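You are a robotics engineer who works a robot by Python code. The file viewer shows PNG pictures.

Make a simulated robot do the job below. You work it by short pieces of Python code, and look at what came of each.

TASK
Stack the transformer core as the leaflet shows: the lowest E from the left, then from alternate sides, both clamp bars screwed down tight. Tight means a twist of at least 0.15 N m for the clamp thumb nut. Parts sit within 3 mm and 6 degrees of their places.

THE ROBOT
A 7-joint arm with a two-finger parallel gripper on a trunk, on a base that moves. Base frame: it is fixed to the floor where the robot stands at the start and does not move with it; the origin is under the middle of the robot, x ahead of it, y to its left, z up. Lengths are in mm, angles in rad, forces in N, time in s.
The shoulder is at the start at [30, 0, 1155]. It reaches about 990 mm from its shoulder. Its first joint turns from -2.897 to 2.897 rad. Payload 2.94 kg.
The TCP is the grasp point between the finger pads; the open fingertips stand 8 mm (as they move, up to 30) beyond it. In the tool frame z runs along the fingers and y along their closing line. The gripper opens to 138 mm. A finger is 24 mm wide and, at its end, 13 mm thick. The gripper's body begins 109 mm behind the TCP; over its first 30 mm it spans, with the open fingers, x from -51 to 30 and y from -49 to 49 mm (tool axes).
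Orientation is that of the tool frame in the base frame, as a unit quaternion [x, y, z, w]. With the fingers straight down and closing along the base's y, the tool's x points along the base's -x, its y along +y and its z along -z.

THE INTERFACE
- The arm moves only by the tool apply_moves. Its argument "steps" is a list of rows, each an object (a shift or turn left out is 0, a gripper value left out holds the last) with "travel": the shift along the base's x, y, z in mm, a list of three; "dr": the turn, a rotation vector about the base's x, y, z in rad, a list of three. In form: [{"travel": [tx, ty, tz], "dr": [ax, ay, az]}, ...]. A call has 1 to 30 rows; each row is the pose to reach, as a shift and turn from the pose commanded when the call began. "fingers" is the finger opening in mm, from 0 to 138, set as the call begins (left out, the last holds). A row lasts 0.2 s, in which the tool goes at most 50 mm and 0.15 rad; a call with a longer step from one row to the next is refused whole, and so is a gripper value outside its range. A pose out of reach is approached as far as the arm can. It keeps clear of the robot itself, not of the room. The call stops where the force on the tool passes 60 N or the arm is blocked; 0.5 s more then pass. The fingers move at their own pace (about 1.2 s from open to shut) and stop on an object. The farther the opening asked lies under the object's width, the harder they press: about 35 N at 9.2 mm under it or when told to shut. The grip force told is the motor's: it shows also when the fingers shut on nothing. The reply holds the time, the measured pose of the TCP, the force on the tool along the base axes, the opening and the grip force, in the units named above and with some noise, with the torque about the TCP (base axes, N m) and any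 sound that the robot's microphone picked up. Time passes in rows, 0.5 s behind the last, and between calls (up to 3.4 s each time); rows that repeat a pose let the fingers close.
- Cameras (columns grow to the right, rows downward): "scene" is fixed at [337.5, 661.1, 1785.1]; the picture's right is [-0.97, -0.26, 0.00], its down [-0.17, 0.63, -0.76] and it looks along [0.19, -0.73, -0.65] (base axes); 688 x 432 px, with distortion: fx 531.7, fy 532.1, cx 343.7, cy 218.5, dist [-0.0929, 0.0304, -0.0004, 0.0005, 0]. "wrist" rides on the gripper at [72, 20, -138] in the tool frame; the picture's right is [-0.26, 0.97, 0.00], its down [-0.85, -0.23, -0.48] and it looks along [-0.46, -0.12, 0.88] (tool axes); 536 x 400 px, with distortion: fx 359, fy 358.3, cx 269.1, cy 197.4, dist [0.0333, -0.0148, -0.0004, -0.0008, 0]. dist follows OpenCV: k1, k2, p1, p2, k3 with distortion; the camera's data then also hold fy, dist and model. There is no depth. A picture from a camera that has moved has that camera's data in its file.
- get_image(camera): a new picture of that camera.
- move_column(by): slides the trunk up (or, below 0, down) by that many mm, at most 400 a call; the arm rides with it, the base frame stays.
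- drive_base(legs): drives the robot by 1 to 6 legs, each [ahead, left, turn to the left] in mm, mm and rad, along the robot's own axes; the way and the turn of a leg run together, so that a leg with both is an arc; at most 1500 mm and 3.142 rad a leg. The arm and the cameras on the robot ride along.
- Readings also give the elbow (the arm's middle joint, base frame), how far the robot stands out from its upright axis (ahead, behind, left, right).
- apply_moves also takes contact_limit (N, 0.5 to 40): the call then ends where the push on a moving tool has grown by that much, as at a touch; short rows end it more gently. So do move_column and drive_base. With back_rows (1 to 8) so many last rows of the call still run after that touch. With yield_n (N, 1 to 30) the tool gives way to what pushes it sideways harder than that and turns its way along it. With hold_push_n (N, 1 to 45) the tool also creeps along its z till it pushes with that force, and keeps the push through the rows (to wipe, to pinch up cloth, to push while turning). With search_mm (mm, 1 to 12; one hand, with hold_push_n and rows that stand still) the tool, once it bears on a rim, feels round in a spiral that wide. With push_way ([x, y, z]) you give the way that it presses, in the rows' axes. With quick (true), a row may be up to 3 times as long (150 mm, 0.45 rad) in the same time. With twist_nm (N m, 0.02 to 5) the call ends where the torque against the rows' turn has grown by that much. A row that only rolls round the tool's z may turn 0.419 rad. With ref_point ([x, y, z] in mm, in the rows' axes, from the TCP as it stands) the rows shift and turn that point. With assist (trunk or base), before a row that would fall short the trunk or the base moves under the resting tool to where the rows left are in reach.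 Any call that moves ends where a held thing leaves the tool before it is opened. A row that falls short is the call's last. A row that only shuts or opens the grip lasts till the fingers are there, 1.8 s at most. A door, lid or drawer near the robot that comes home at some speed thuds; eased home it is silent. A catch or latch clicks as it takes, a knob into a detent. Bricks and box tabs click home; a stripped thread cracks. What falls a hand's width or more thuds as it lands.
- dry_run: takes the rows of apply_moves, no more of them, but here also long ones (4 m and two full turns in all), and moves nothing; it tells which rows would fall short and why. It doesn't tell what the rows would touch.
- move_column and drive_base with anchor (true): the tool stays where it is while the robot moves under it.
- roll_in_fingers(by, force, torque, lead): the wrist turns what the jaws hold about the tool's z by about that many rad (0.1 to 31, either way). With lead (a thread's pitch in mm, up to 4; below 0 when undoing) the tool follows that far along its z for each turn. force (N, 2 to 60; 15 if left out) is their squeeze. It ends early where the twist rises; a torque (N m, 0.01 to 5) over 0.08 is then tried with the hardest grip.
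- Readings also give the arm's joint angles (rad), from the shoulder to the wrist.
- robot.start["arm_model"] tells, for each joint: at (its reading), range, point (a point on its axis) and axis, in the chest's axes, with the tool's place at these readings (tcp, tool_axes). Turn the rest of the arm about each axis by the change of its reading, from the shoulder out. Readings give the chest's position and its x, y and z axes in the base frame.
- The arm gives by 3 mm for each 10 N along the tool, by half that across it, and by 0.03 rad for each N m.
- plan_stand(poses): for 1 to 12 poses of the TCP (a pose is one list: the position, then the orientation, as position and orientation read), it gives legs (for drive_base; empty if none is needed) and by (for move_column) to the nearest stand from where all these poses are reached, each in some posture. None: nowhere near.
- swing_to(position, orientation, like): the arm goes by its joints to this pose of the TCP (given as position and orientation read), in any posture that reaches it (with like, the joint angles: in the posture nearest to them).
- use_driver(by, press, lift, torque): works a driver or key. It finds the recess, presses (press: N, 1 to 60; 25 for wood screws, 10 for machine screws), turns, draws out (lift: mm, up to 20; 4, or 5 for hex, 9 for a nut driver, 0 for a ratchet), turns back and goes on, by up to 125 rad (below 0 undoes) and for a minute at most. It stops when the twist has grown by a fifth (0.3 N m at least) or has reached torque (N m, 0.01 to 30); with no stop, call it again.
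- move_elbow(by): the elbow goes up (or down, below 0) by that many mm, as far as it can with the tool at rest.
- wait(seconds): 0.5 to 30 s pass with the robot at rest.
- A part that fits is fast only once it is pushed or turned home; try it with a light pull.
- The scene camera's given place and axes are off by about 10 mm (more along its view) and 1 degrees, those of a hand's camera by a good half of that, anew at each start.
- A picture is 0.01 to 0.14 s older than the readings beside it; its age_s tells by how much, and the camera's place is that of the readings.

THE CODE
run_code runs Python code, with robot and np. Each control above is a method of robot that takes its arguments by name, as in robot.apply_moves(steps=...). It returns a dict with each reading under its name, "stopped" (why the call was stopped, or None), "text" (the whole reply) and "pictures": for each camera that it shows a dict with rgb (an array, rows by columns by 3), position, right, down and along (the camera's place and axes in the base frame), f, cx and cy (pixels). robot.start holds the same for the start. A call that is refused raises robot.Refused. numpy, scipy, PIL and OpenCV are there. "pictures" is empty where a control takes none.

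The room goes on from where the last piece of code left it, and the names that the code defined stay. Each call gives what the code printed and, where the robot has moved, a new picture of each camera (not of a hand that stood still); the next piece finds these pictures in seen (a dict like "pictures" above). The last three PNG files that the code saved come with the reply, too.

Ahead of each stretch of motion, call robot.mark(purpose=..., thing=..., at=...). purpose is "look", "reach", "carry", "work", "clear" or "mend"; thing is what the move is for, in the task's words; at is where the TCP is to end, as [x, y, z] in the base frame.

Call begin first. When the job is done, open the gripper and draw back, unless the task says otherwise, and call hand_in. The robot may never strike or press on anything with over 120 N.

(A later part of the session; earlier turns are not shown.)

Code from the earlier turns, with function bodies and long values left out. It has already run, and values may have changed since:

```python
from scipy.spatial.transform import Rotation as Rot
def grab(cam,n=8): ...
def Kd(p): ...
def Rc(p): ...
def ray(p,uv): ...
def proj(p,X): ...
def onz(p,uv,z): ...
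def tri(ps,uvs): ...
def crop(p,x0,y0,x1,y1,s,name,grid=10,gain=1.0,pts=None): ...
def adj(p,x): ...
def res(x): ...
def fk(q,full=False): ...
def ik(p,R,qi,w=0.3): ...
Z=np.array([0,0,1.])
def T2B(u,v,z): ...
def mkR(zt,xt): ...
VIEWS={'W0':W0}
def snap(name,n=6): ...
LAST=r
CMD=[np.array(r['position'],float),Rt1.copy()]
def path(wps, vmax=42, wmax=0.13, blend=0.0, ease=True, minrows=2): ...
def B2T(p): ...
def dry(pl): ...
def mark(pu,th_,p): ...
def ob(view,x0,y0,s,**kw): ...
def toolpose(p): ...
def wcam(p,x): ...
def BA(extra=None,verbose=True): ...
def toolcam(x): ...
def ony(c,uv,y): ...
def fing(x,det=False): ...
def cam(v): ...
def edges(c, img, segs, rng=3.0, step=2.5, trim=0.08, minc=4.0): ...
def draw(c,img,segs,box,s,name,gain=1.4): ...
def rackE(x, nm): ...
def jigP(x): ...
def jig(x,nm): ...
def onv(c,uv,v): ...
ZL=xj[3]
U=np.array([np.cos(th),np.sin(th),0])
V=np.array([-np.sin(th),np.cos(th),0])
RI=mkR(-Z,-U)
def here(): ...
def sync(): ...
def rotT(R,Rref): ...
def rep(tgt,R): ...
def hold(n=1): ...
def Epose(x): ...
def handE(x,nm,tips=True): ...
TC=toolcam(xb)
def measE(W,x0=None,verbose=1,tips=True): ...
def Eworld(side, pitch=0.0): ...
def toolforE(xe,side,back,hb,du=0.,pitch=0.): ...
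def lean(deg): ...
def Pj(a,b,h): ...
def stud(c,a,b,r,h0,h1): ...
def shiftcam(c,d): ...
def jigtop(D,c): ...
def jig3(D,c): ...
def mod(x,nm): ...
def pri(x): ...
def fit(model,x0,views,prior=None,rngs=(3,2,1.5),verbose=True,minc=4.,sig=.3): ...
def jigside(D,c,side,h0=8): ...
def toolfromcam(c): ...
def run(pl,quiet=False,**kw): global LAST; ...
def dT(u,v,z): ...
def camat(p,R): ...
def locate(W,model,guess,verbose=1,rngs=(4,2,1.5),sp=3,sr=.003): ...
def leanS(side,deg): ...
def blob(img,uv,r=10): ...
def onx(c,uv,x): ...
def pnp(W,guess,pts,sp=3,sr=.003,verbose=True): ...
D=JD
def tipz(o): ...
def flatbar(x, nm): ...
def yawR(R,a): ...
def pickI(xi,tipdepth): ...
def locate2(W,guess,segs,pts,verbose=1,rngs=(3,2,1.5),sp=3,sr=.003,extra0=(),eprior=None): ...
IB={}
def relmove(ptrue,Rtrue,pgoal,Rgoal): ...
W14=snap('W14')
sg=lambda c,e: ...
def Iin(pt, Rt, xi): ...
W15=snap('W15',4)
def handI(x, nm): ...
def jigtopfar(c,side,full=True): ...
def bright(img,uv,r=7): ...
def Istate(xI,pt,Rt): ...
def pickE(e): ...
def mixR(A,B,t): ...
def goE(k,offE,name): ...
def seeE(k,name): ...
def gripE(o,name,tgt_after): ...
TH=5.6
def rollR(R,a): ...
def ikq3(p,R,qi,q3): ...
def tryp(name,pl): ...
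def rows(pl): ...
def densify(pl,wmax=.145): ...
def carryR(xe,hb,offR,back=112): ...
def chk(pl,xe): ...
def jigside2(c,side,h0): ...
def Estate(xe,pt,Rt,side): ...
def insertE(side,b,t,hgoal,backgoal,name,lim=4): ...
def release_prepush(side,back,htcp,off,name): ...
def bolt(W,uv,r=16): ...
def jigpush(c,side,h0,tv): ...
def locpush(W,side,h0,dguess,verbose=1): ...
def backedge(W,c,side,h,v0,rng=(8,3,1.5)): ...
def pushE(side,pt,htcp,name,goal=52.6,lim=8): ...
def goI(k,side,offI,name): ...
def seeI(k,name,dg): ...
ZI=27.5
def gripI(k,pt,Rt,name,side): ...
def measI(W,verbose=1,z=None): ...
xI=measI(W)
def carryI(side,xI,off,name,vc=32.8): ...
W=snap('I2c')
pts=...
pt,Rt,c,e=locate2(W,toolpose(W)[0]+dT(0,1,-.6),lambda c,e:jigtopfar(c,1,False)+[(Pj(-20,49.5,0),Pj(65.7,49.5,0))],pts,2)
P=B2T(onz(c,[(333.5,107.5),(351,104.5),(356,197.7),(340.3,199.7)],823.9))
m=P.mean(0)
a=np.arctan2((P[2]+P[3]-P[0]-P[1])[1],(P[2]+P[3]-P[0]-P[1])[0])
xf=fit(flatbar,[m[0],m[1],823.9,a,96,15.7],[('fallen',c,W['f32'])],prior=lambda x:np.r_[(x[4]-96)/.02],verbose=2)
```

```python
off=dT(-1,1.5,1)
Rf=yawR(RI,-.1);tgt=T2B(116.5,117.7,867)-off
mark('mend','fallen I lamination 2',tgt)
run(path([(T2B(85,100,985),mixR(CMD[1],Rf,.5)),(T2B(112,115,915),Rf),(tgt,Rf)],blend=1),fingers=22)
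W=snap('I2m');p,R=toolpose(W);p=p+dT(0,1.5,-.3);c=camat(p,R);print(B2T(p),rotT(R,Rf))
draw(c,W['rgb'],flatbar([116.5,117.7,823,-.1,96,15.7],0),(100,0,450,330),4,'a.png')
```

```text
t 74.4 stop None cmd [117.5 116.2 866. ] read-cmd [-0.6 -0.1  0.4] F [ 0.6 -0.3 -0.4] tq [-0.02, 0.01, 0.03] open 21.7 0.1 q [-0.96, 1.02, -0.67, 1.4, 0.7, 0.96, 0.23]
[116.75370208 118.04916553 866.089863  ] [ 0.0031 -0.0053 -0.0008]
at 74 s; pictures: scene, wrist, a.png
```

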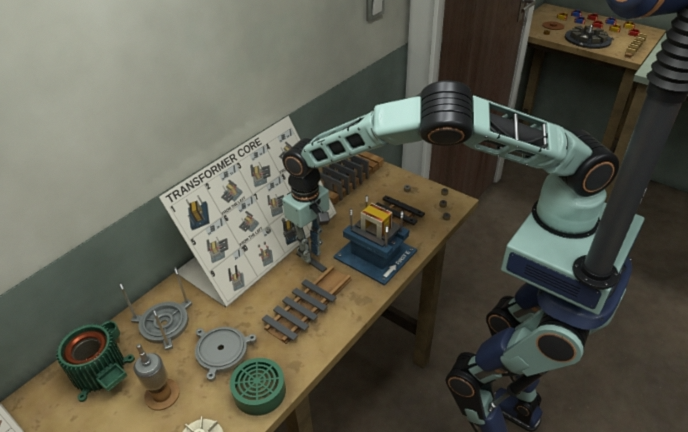

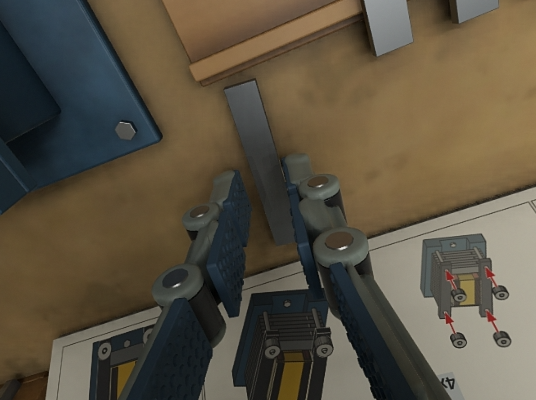

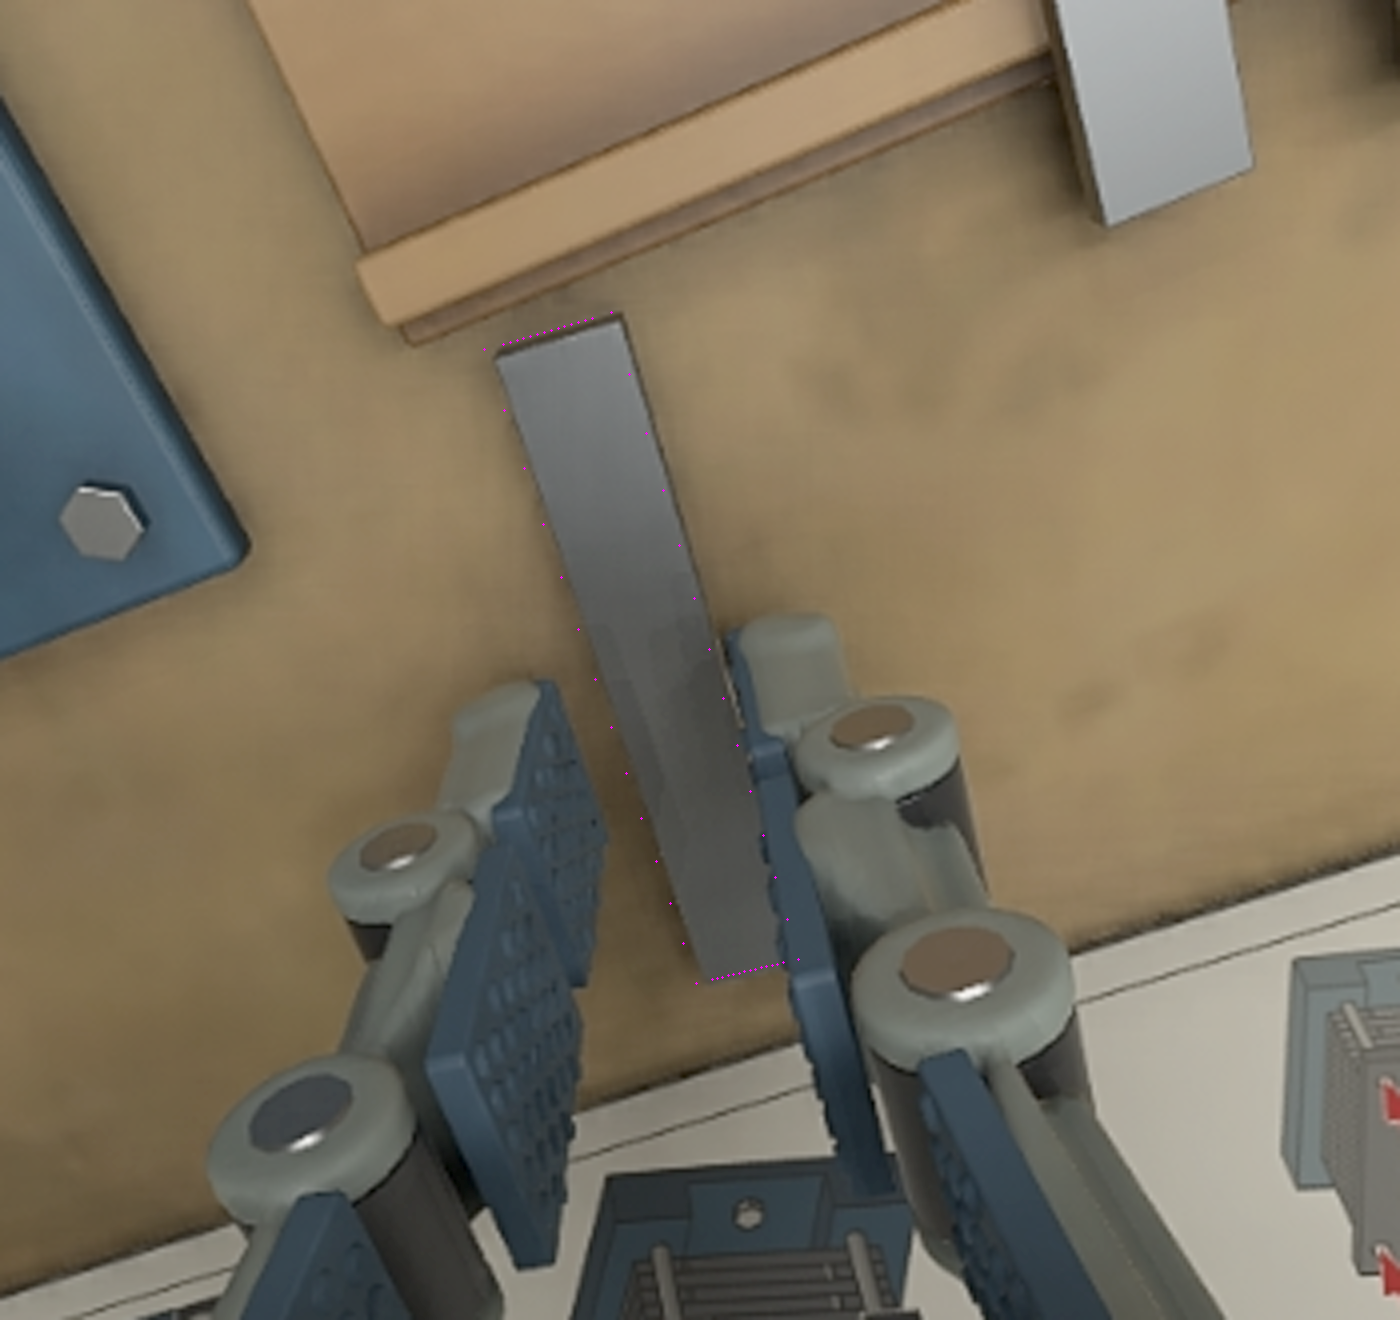

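```python
def fb2(x,nm):
    s=flatbar(x,0);return [s[0],s[1][:2]+(.05,.55),s[2],s[3][:2]+(.1,.6)]
xf=fit(fb2,[117,119.3,823,-.1,96,15.7],[('f',c,W['f32'])],prior=lambda x:np.r_[(x[4]-96)/.02,(x[5]-15.7)/.3],verbose=2,rngs=(2,1.5,1.2));print(xf.round(3))
t=B2T(p);d=dT(xf[0]-t[0],xf[1]-t[1],0);p0=CMD[0].copy();R0=CMD[1].copy();H=t[2]-(xf[2]-TH+32);print(H)
zs=[5,10,H-3,H-1.7,H-.6,H+.4,H+1.4,H+2.4,H+3.4]
r=run([(p0+d-Z*z,R0) for z in zs],contact_limit=3)
W=snap('I2n');p,R=toolpose(W);c=camat(p,R)
xg=fit(fb2,xf+[0,-1.5,0,0,0,0],[('f',c,W['f32'])],prior=lambda x:np.r_[(x[4]-96)/.02,(x[5]-15.7)/.3],verbose=2,rngs=(4,1.5,1.2));print(xg.round(3),'I top in tool',(R.T@(T2B(*xg[:3])-p)).round(2))
draw(c,W['rgb'],fb2(xg,0),(170,60,370,280),6,'a.png')
```

```text
f 101 med|r| 0.09 {0: -0.03, 1: 0.1, 2: -0.01, 3: 0.02}
[ 1.17920e+02  1.18874e+02  8.22591e+02 -1.00000e-01  9.60000e+01
  1.61690e+01]
17.09909100521668
t 77.0 stop stopped in row 9: the force on the tool changed by as much as was asked; the commanded pose now lies on the row's line, as far along as the tool got cmd [119.2 117.3 848.4] read-cmd [-2.5 -0.5 -0.4] F [-0.2  0.6  0.3] tq [-0.04, -0.02, 0.01] open 21.2 0.1 q [-0.95, 1.05, -0.65, 1.39, 0.71, 0.93, 0.23]
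["stopped in row 9: the force on the tool changed by as much as was asked; the commanded pose now lies on the row's line, as far along as the tool got"]
f 102 med|r| 0.11 {0: 0.02, 1: -0.02, 2: -0.01, 3: -0.1}
[ 1.17827e+02  1.17451e+02  8.22673e+02 -9.90000e-02  9.60000e+01
  1.54510e+01] I top in tool [ 0.72 -0.38 26.08]
at 77 s; pictures: scene, wrist, a.png
```

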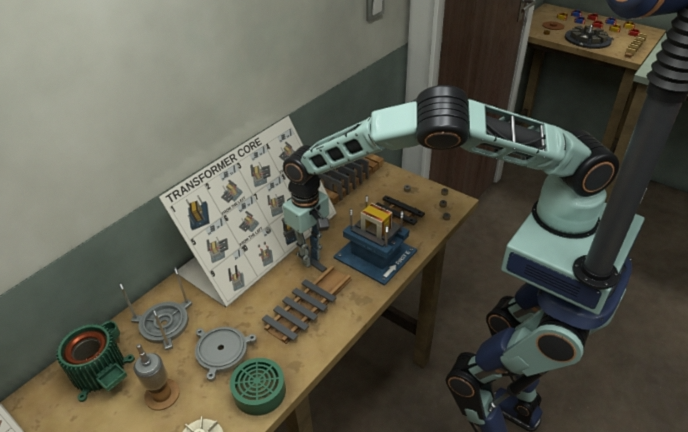

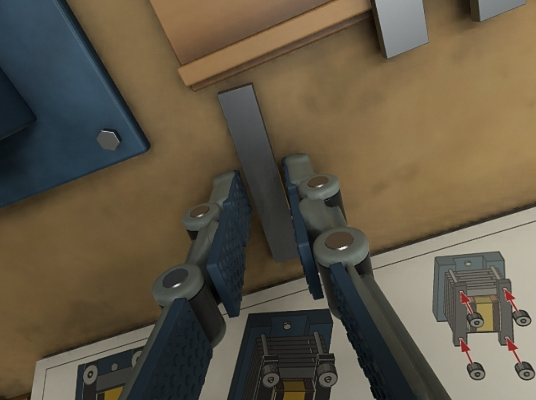

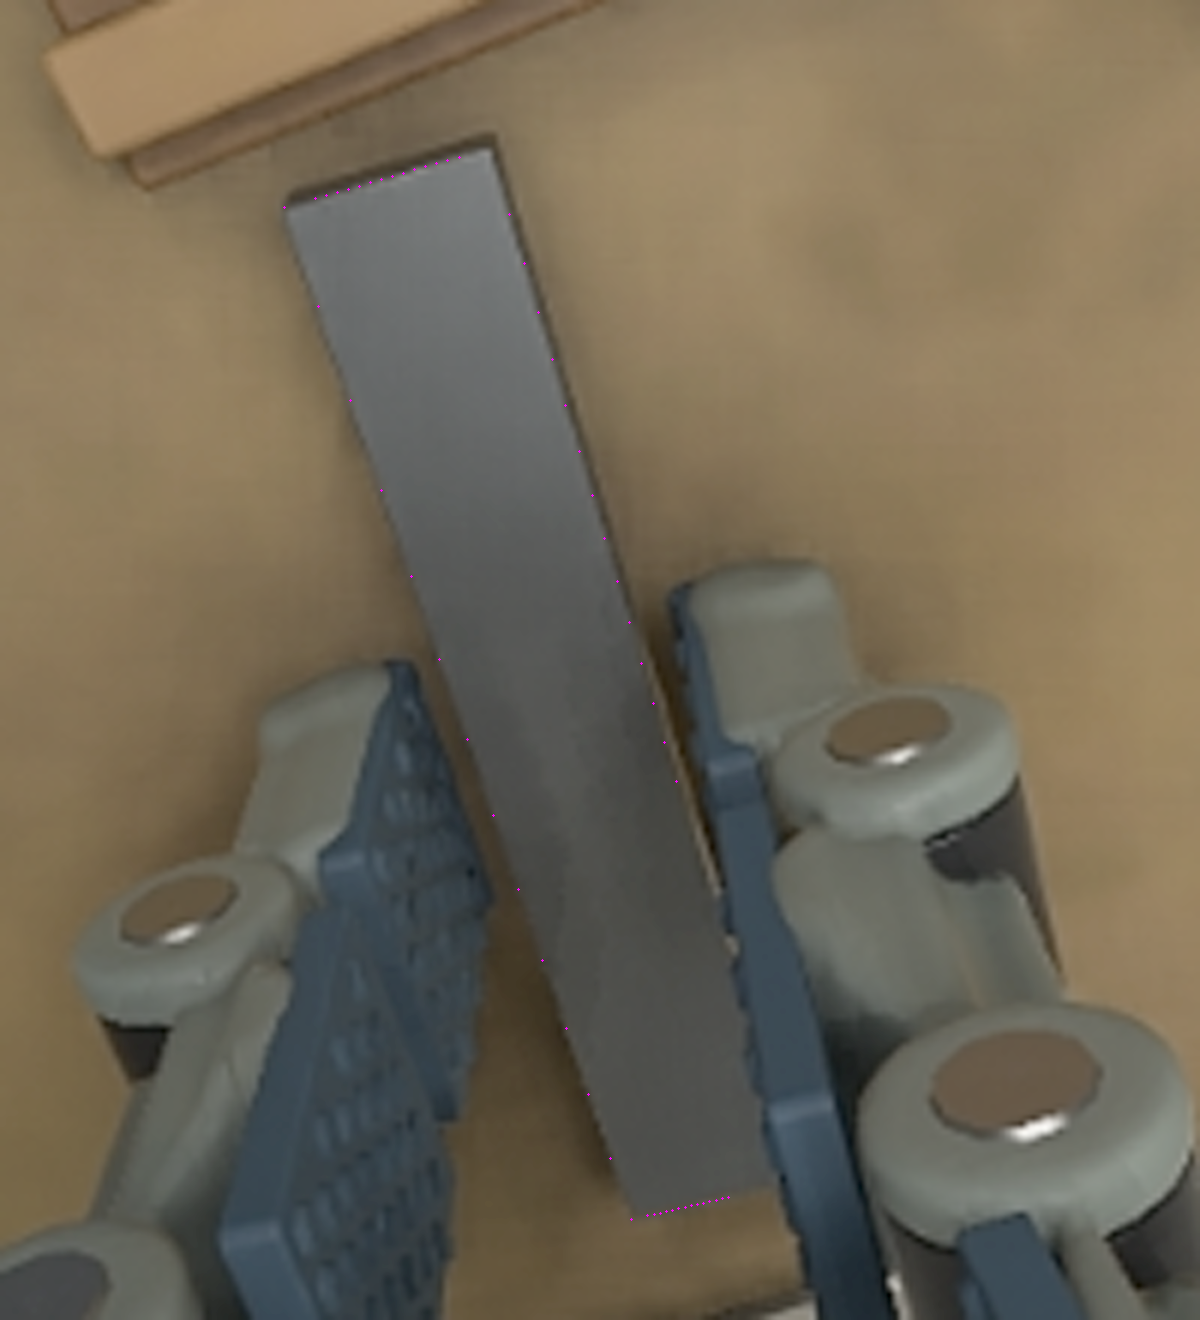

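```python
run([(CMD[0]-.7*Z,CMD[1])],fingers=6);assert LAST['opening']>14
p0=CMD[0].copy();R0=CMD[1].copy();R1=yawR(R0,.099)
p1=p0+dT(30.5-118.5,2.5,10.3+.7+2.5)
mark('mend','fallen I lamination 2',p1)
r=run(path([(p0+dT(-1,0,15),R0),(p0+dT(-45,1.5,19),mixR(R0,R1,.6)),(p1+dT(2,0,4),R1),(p1,R1)],blend=1,vmax=20))
assert not r['stopped']
r=run([(p1-Z*z,R1) for z in(1,2,3)],contact_limit=2.5)
W=snap('I2o');p,R=toolpose(W);c=camat(p,R)
xg=fit(fb2,[30.5,119.5,833,0,96,15.5],[('f',c,W['f32'])],prior=lambda x:np.r_[(x[4]-96)/.02,(x[5]-15.6)/.3],verbose=2,rngs=(5,2,1.2));print(xg.round(3),'I top in tool',(R.T@(T2B(*xg[:3])-p)).round(2))
draw(c,W['rgb'],fb2(xg,0),(130,40,400,300),5,'a.png')
```

```text
t 77.8 stop None cmd [119.2 117.3 847.7] read-cmd [-2.5 -0.5  0.2] F [-0.2 -1.1  1.6] tq [0.0, 0.02, 0.01] open 16.0 34.8 q [-0.95, 1.05, -0.65, 1.39, 0.71, 0.93, 0.23]
t 79.7 stop None cmd [ 31.2 119.8 861.2] read-cmd [-2.5 -2.1 -1. ] F [ 1.1 -0.1 -1.1] tq [-0.03, -0.02, 0.0] open 16.0 35.1 q [-1.1, 0.88, -0.63, 1.7, 0.69, 0.79, 0.15]
t 80.8 stop stopped in row 3: the force on the tool changed by as much as was asked; the commanded pose now lies on the row's line, as far along as the tool got cmd [ 31.1 120.  861.1] read-cmd [-2.6 -2.1 -1.1] F [-0.3  0.6  1.1] tq [0.0, -0.05, 0.03] open 16.0 34.9 q [-1.1, 0.88, -0.63, 1.7, 0.69, 0.79, 0.15]
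["stopped in row 3: the force on the tool changed by as much as was asked; the commanded pose now lies on the row's line, as far along as the tool got"]
f 105 med|r| 0.16 {0: 0.0, 1: 0.01, 2: -0.01, 3: -0.02}
[ 2.77330e+01  1.18489e+02  8.33752e+02 -1.00000e-03  9.60000e+01
  1.55770e+01] I top in tool [ 0.51 -0.37 26.29]
at 81 s; pictures: scene, wrist, a.png
```

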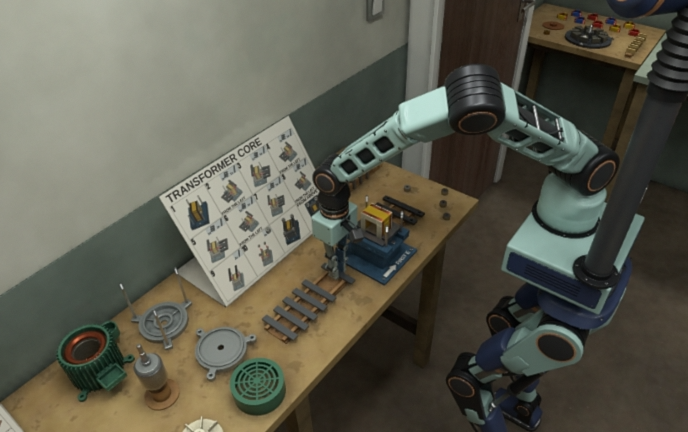

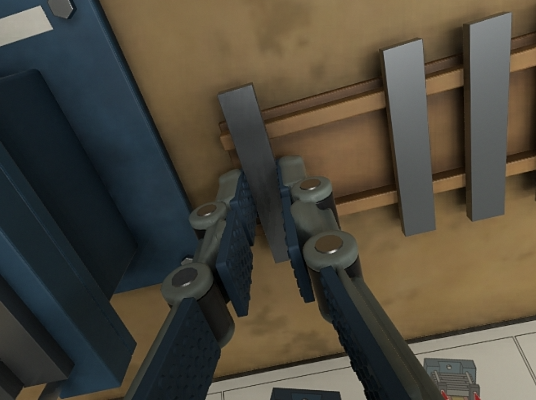

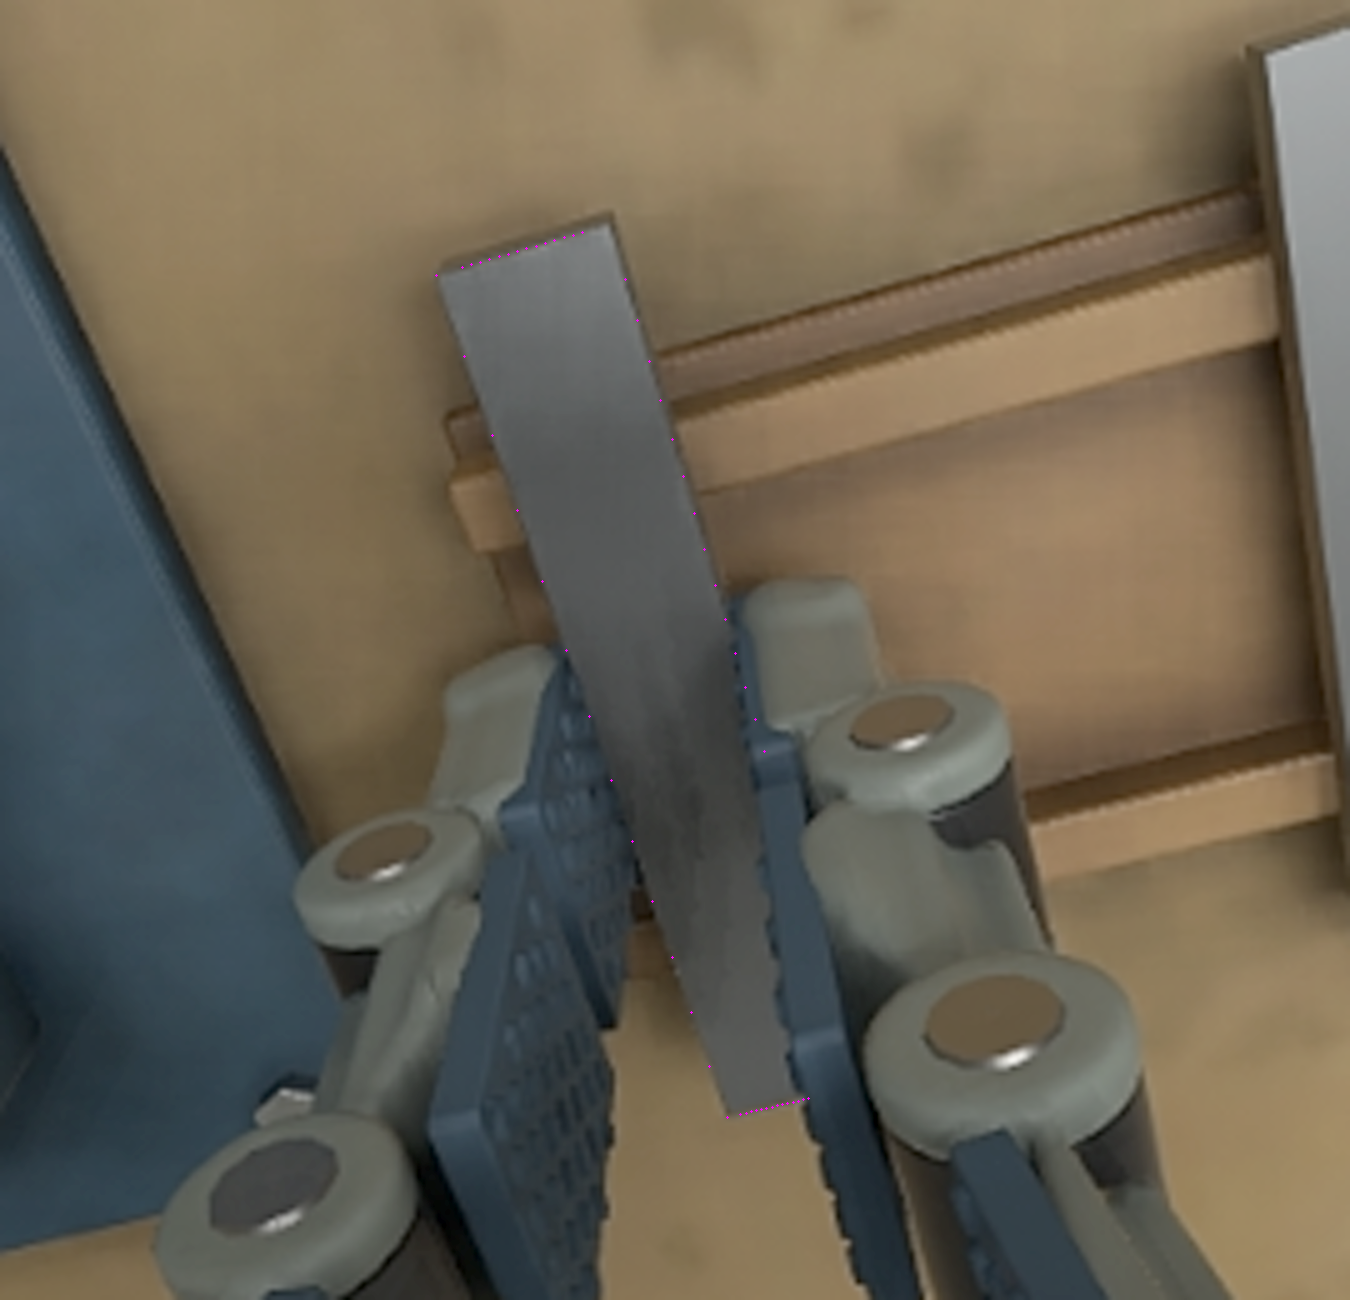

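```python
PIT=.08;CI=np.array([-.5,0,23.8])
def pickI(xi,up=0):
    R=yawR(Rot.from_rotvec(PIT*V).as_matrix()@RI,xi[3]);Cc=T2B(xi[0]+48*np.cos(xi[3]),xi[1]+48*np.sin(xi[3]),xi[2]+up);return Cc-R@CI,R
def measI(W,verbose=1,z=None):
    return fit(handI,[CI[0],-.3,CI[2],0,-PIT],[('I',TC,W['f32'])],prior=lambda x:np.r_[(x[2]-(z or CI[2]))/(.02 if z else 1.5),(x[4]+PIT)/.003,x[3]/.02],verbose=verbose,minc=3,rngs=(4,2,1.5))
pg,Rg=pickI(xg[:4]);pg=pg+.37*V;tgt,Rg=relmove(p,R,pg,Rg);p0=CMD[0].copy();R0=CMD[1].copy();print(B2T(tgt)-B2T(p0))
mark('mend','fallen I lamination 2',tgt)
run(hold(1)+[(p0+dT(3,0,4),R0),(p0+dT(22,0,6),mixR(R0,Rg,.4)),(tgt+dT(-3,0,7),mixR(R0,Rg,.9)),(tgt+dT(0,0,3),Rg),(tgt,Rg)],fingers=24)
W=snap('I2p');xI=measI(W);print(xI.round(3))
draw(TC,W['rgb'],handI(xI,0),(160,0,360,230),4,'a.png')
```

```text
[ 4.89521088e+01 -2.30391816e-03 -2.52482282e+00]
t 82.6 stop None cmd [ 80.  120.  858.5] read-cmd [-2.  -0.5 -0.3] F [ 0.4  0.6 -0.4] tq [-0.01, 0.01, 0.0] open 23.7 0.1 q [-0.95, 0.99, -0.6, 1.45, 0.67, 0.97, 0.14]
I 139 med|r| 0.07 
[-2.1300e-01 -1.0590e+00  2.5626e+01  5.0000e-03 -8.0000e-02]
at 83 s; pictures: scene, wrist, a.png
```

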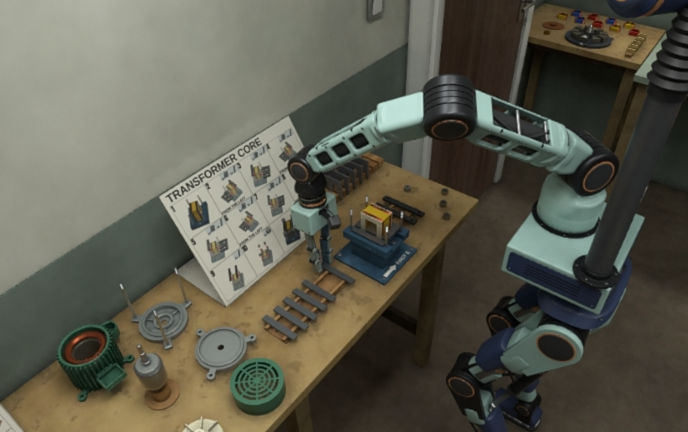

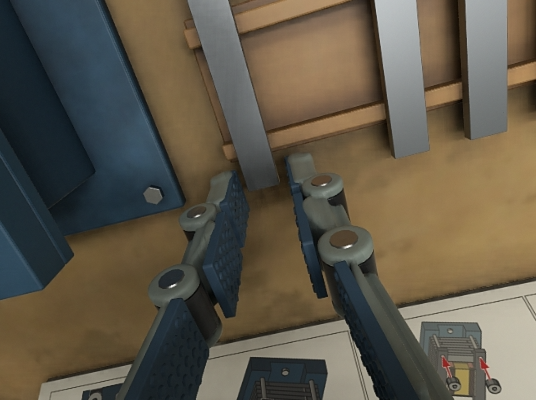

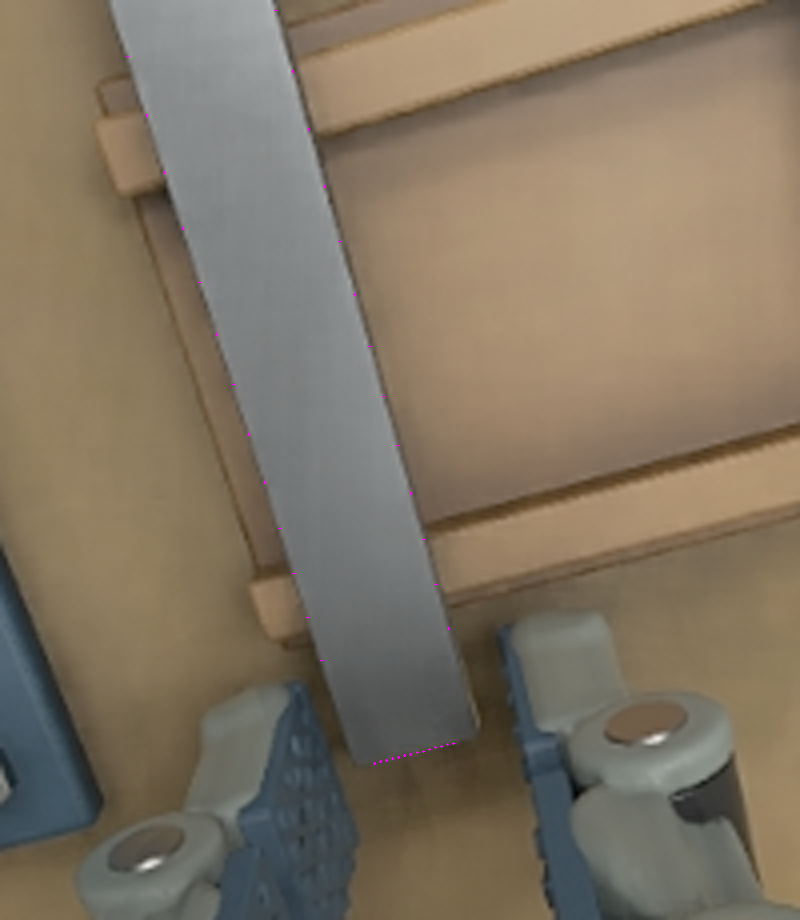

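```python
def rails(x,v0,v1):
    # x: u0, yaw, z, then offsets of the other three edges
    return [(T2B(x[0]+d-x[1]*v0,v0,x[2]),T2B(x[0]+d-x[1]*v1,v1,x[2]),0,1) for d in(0,x[3],x[4],x[5])]
Wo=VIEWS['I2o'];po,Ro=toolpose(Wo);co=camat(po,Ro);zr=xg[2]-TH
print(B2T(onz(co,[(330,95),(330,110),(360,199),(360,212)],zr)).round(1))
xr=fit(lambda x,nm:rails(np.r_[x[0],x[1],zr,x[2:]],150,176),[-1.3,0,8,53.5,61.5],[('r',co,Wo['f32'])],rngs=(3,1.5,1.2),verbose=2);print(xr.round(3))
RO=xr[2:]
def railfit(W,spans,u0=0,z0=827.5,rngs=(4,2,1.2),verbose=1,show=None):
    p,R=toolpose(W);c=camat(p,R)
    m=lambda x,nm:[s for a,b in spans for s in rails(np.r_[x,RO],a,b)]
    x=fit(m,[u0,0,z0],[('r',c,W['f32'])],rngs=rngs,verbose=verbose,prior=lambda x:np.r_[x[1]/.01]);
    if show: draw(c,W['rgb'],m(x,0),(100,0,536,230),3,show)
    return x,p,R,c
def cornerI(W,spans,show=None):
    x,p,R,c=railfit(W,spans,show=show);zt=x[2]+TH;t=B2T(p);yw=np.arctan2((-R[:,0])@V,(-R[:,0])@U)
    mdl=lambda y,nm:[s if i!=3 else s[:2]+(.15,.75) for i,s in enumerate(flatbar(np.r_[y[0]-48*np.cos(y[2]),y[1]-48*np.sin(y[2]),zt,y[2],96,y[3]],0)) if i!=2]
    e=B2T(p+R@np.array([-1,-.3,25]))
    y=fit(mdl,[e[0],e[1],yw,15.6],[('I',c,W['f32'])],rngs=(4,2,1.5),minc=3,verbose=0)
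    Cc=R.T@(T2B(y[0],y[1],zt)-p);print('rail',x.round(3),'I',y.round(3),'corner in tool',Cc.round(2));return Cc,y,zt
cornerI(W15,[(130,146),(168,181)]);cornerI(VIEWS['I lamination 2g'],[(110,143),(167,179)]);cornerI(VIEWS['I2p'],[(132,178)],'a.png')
```

```text
[[ -5.2 158.6 828.2]
 [  1.5 157.3 828.2]
 [ 51.8 163.4 828.2]
 [ 59.7 162.2 828.2]]
r 84 med|r| 0.08 {0: -0.02, 1: -0.03, 2: 0.01, 3: 0.02}
[-8.6200e-01 -2.0000e-03  7.2900e+00  5.2014e+01  5.9425e+01]
r 74 med|r| 0.09 
rail [ 6.34000e-01 -2.00000e-03  8.28357e+02] I [ 7.60590e+01  1.12225e+02 -1.09000e-01  1.56030e+01] corner in tool [-0.86 -0.4  24.99]
r 150 med|r| 0.16 
rail [1.77300e+00 2.00000e-03 8.28187e+02] I [ 7.97670e+01  1.56126e+02 -7.00000e-03  1.56520e+01] corner in tool [-2.23 -0.44 27.08]
r 124 med|r| 0.15 
rail [  1.527   0.    827.89 ] I [ 7.78420e+01  1.18721e+02 -1.00000e-03  1.56360e+01] corner in tool [-0.14 -1.05 25.51]
at 83 s; pictures: a.png
```

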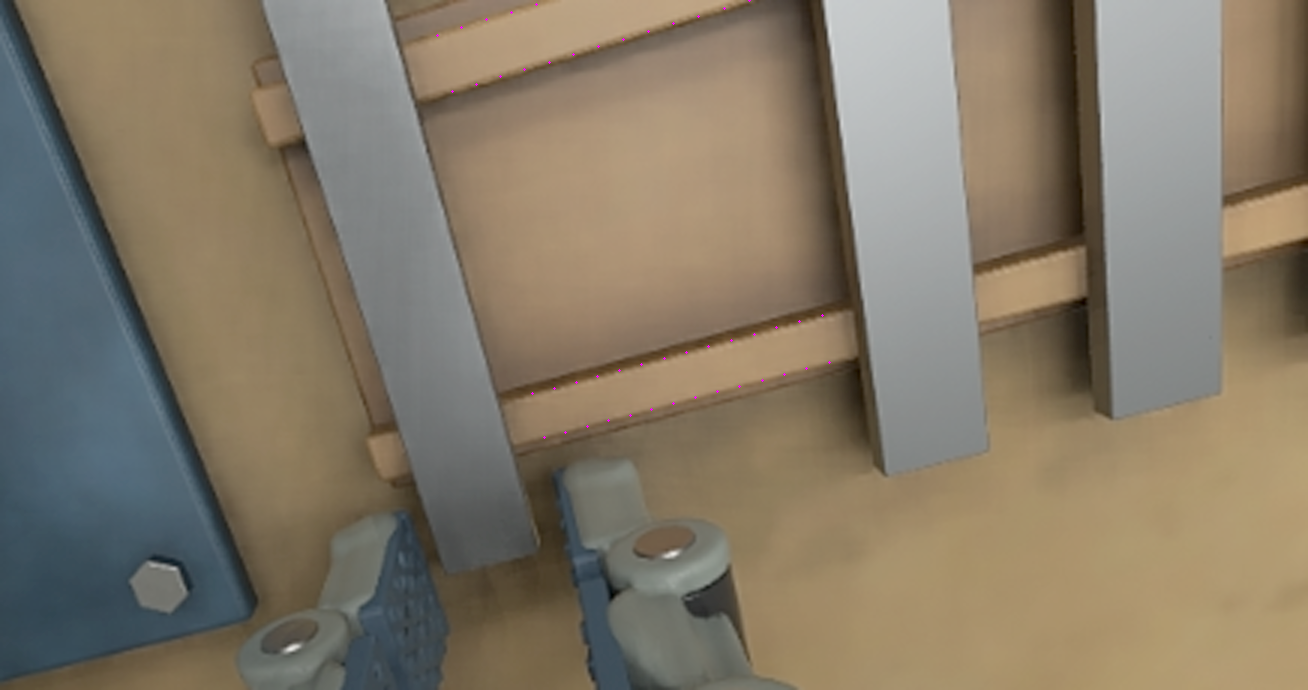

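```python
run([(CMD[0]+dT(-.3,-.7,-1.9),CMD[1])],quiet=True)
mark('carry','I lamination 2',T2B(47,33,945));run(hold(1),fingers=6);W=snap('I2q')
Cc,y,zt=cornerI(W,[(132,178)]);xI=measI(W,z=Cc[2]);print(xI.round(4))
run(path([(CMD[0]+14*Z,CMD[1])],vmax=8));W=snap('I2r');print(measI(W,z=Cc[2]).round(4))
def widthI(W,xI):
    return fit(handI,xI,[('I',TC,W['f32'])],prior=lambda x:np.r_[(x[2]-xI[2])/.02],verbose=0,minc=3).round(4)
print(widthI(VIEWS['I2q'],xI),widthI(W,xI))
draw(TC,W['rgb'],handI(xI,0),(160,0,360,230),4,'a.png')
```

```text
t 83.8 stop None cmd [ 79.7 119.3 856.6] read-cmd [-3.4 -0.8  0.3] F [-0.1 -0.  -0.8] tq [0.0, -0.01, -0.01] open 16.2 31.0 q [-0.95, 0.99, -0.6, 1.46, 0.67, 0.96, 0.14]
['mean force: [-0.18, -0.29, 0.0]']
r 128 med|r| 0.13 
rail [3.04000e-01 1.00000e-03 8.27616e+02] I [ 7.65280e+01  1.17744e+02 -2.00000e-03  1.56520e+01] corner in tool [-1.05 -0.47 23.33]
I 140 med|r| 0.09 
[-1.05670e+00 -4.70700e-01  2.33273e+01  5.70000e-03 -8.04000e-02]
t 84.9 stop None cmd [ 79.7 119.3 870.6] read-cmd [-1.7 -0.8  1.5] F [-0.5 -1.  -0.8] tq [-0.02, -0.01, 0.01] open 16.2 30.3 q [-0.96, 0.97, -0.61, 1.46, 0.66, 0.98, 0.15]
I 140 med|r| 0.08 
[-9.41200e-01 -5.09200e-01  2.33273e+01  5.90000e-03 -8.04000e-02]
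[-1.05540e+00 -4.70000e-01  2.33273e+01  5.20000e-03 -8.46000e-02] [-9.50500e-01 -5.08600e-01  2.33273e+01  5.30000e-03 -8.50000e-02]
at 85 s; pictures: scene, wrist, a.png
```

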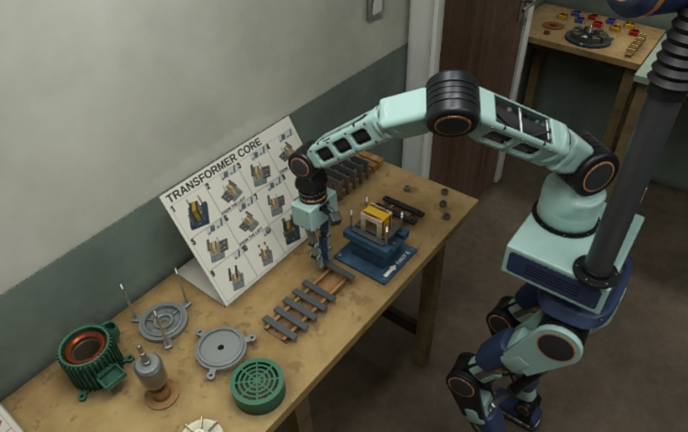

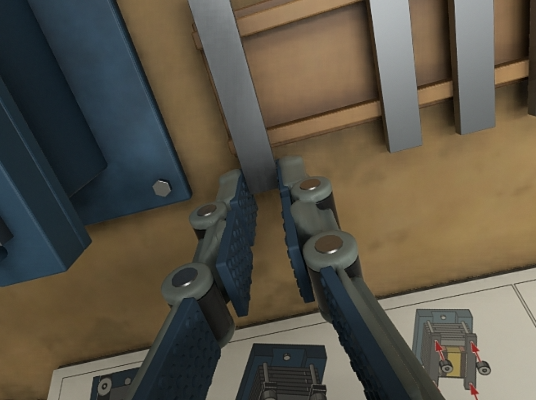

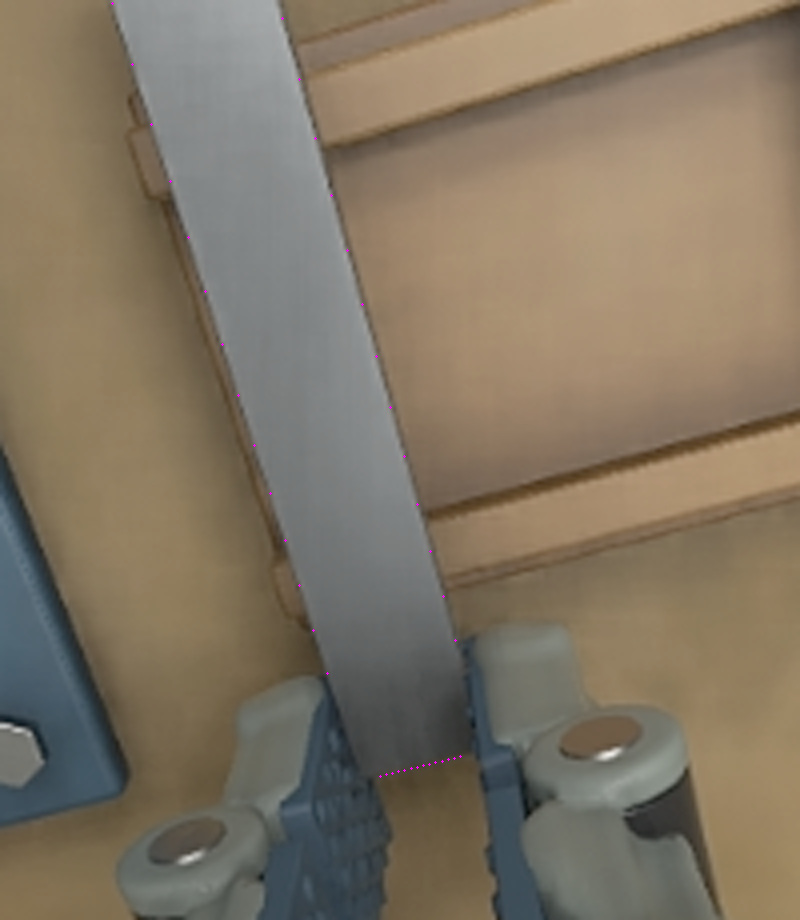

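```python
def carryI(side,xI,off,name,vc=33.2,lift=0):
    t0=B2T(CMD[0]);tgt=T2B(47.7+xI[0],side*vc,1008.5)-off;tt=B2T(tgt);R0=CMD[1]
    Rg=yawR(RI,xI[3]*0)@here()[1].T@R0
    wps=([(T2B(t0[0],t0[1],t0[2]+lift),R0)] if lift else [])+[(T2B(t0[0]-5,t0[1]-.15*(t0[1]-60),930),mixR(R0,Rg,.2)),(T2B(tt[0]+6,min(t0[1]-22,92),1002),mixR(R0,Rg,.6)),(T2B(tt[0]+1,tt[1]+(18 if side>0 else 35),1016),mixR(R0,Rg,.95)),(tgt,Rg)]
    pl=path(wps,blend=1,vmax=30);mark('carry',name,tgt);return run(pl)
r=carryI(1,xI,dT(-1,1,1),'I lamination 2');W=snap('I2s')
crop(W,0,0,536,400,3,'a.png',gain=1.4,grid=20)
```

```text
t 87.1 stop None cmd [  47.6   32.2 1007.5] read-cmd [-1.8 -2.2  0.7] F [ 0.1 -0.9 -1.2] tq [-0.03, -0.02, 0.01] open 16.2 30.6 q [-1.09, 0.58, -0.81, 1.77, 0.48, 1.01, 0.11]
at 87 s; pictures: scene, wrist, a.png
```

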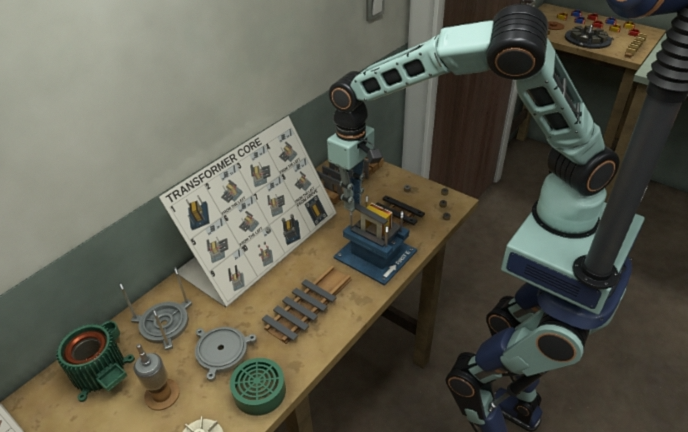

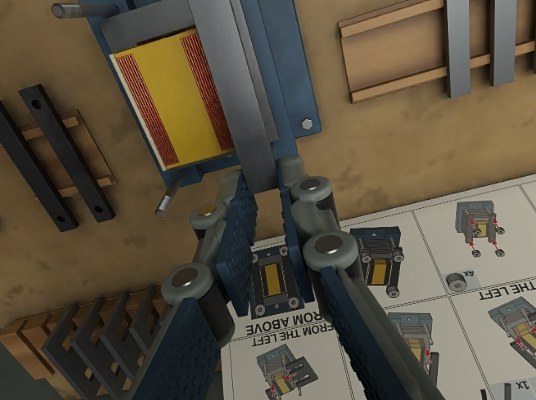

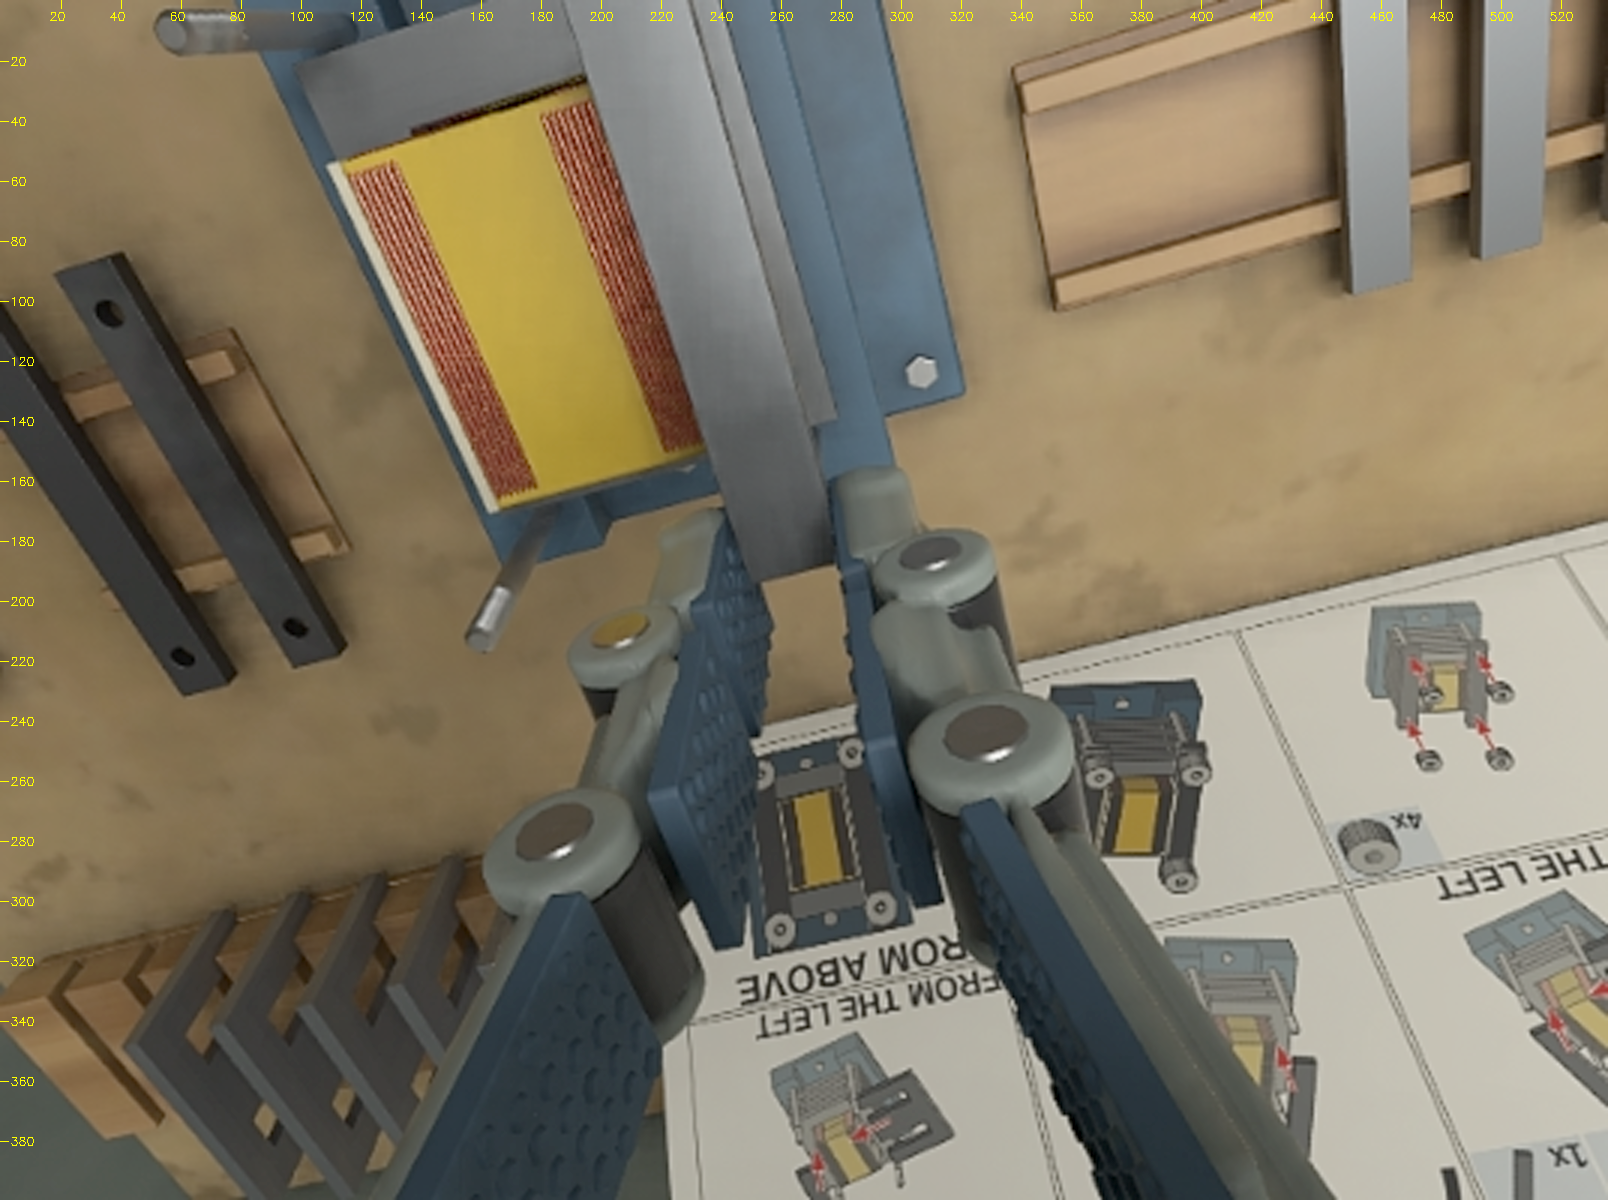

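```python
BW=30.7
def topsegL(c,e=None):
    P=Pj;bv,bh=D['bv'],D['bh']
    return [(P(-BW,-bv,bh),P(BW,-bv,bh),.05,.95),(P(-20,49.5,0),P(45,49.5,0),0,1),(P(65.7,-49.5,0),P(65.7,-24,0),.6,.95)]+stud(c,52,-32,2.92,20,44)
pts=[(Pj(-52,-32,D['sh']),(57.7,11)),(Pj(52,-32,D['sh']),(159.7,213.3)),(Pj(68,63,-73.7),(307,123.7)),(Pj(-BW,-D['bv'],D['bh']),(108.3,54.3)),(Pj(BW,-D['bv'],D['bh']),(162.7,171)),(Pj(65.7,-49.5,0),(168.5,187.5))]
pt,Rt,c,e=locate2(W,toolpose(W)[0]+dT(0,2,0),topsegL,pts,2)
def Istate(xI,pt,Rt):
    R=Rot.from_rotvec([0,xI[4],xI[3]]).as_matrix();f=lambda a,h:B2T(pt+Rt@(xI[:3]+R@np.array([a,0,h])))-[0,0,ZL]
    a,b=f(0,TH),f(96,TH);uc=(a[0]+f(96,0)[0])/2
    print('I bottom: far end',a.round(2),'near end',b.round(2),'centre u',uc.round(2));return a,b,uc
def endI(W,xI):
    # refit only the -y edge and the end
    x=fit(lambda x,nm:[handI(np.r_[x[0],x[1],xI[2],x[2],xI[4]],0)[i] for i in(0,2)],[xI[0],xI[1],xI[3]],[('I',TC,W['f32'])],rngs=(2,1.5),verbose=0,minc=3);print('end refit',x.round(4));return x
endI(W,xI);Istate(xI,pt,Rt)
draw(c,W['rgb'],topsegL(c)+[(p[0],p[0]+.01) for p in pts],(30,0,340,240),5,'a.png')
REF={}
REF['hoverL']=(W,c,[p[0] for p in pts])
```

```text
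loc 103 med|r| 0.11 {0: -0.1, 1: -0.12, 2: -0.81, 3: 0.44, 4: 0.1}
pts [[-0.2, 0.2], [-0.5, -0.2], [-0.4, -0.5], [0.1, 0.4], [-0.3, -0.6], [-0.2, 1.6]]
tool [  44.76   32.6  1008.38] off [-2.88  0.4   0.88] rot [-0.0001 -0.0037 -0.0012] vs reading [-0.65  2.71  0.63] [-0.0055 -0.003  -0.0004]
end refit [-0.9593 -0.7123  0.0084]
I bottom: far end [46.15 31.9  78.54] near end [-49.56  32.9   71.19] centre u -1.92
at 87 s; pictures: a.png
```

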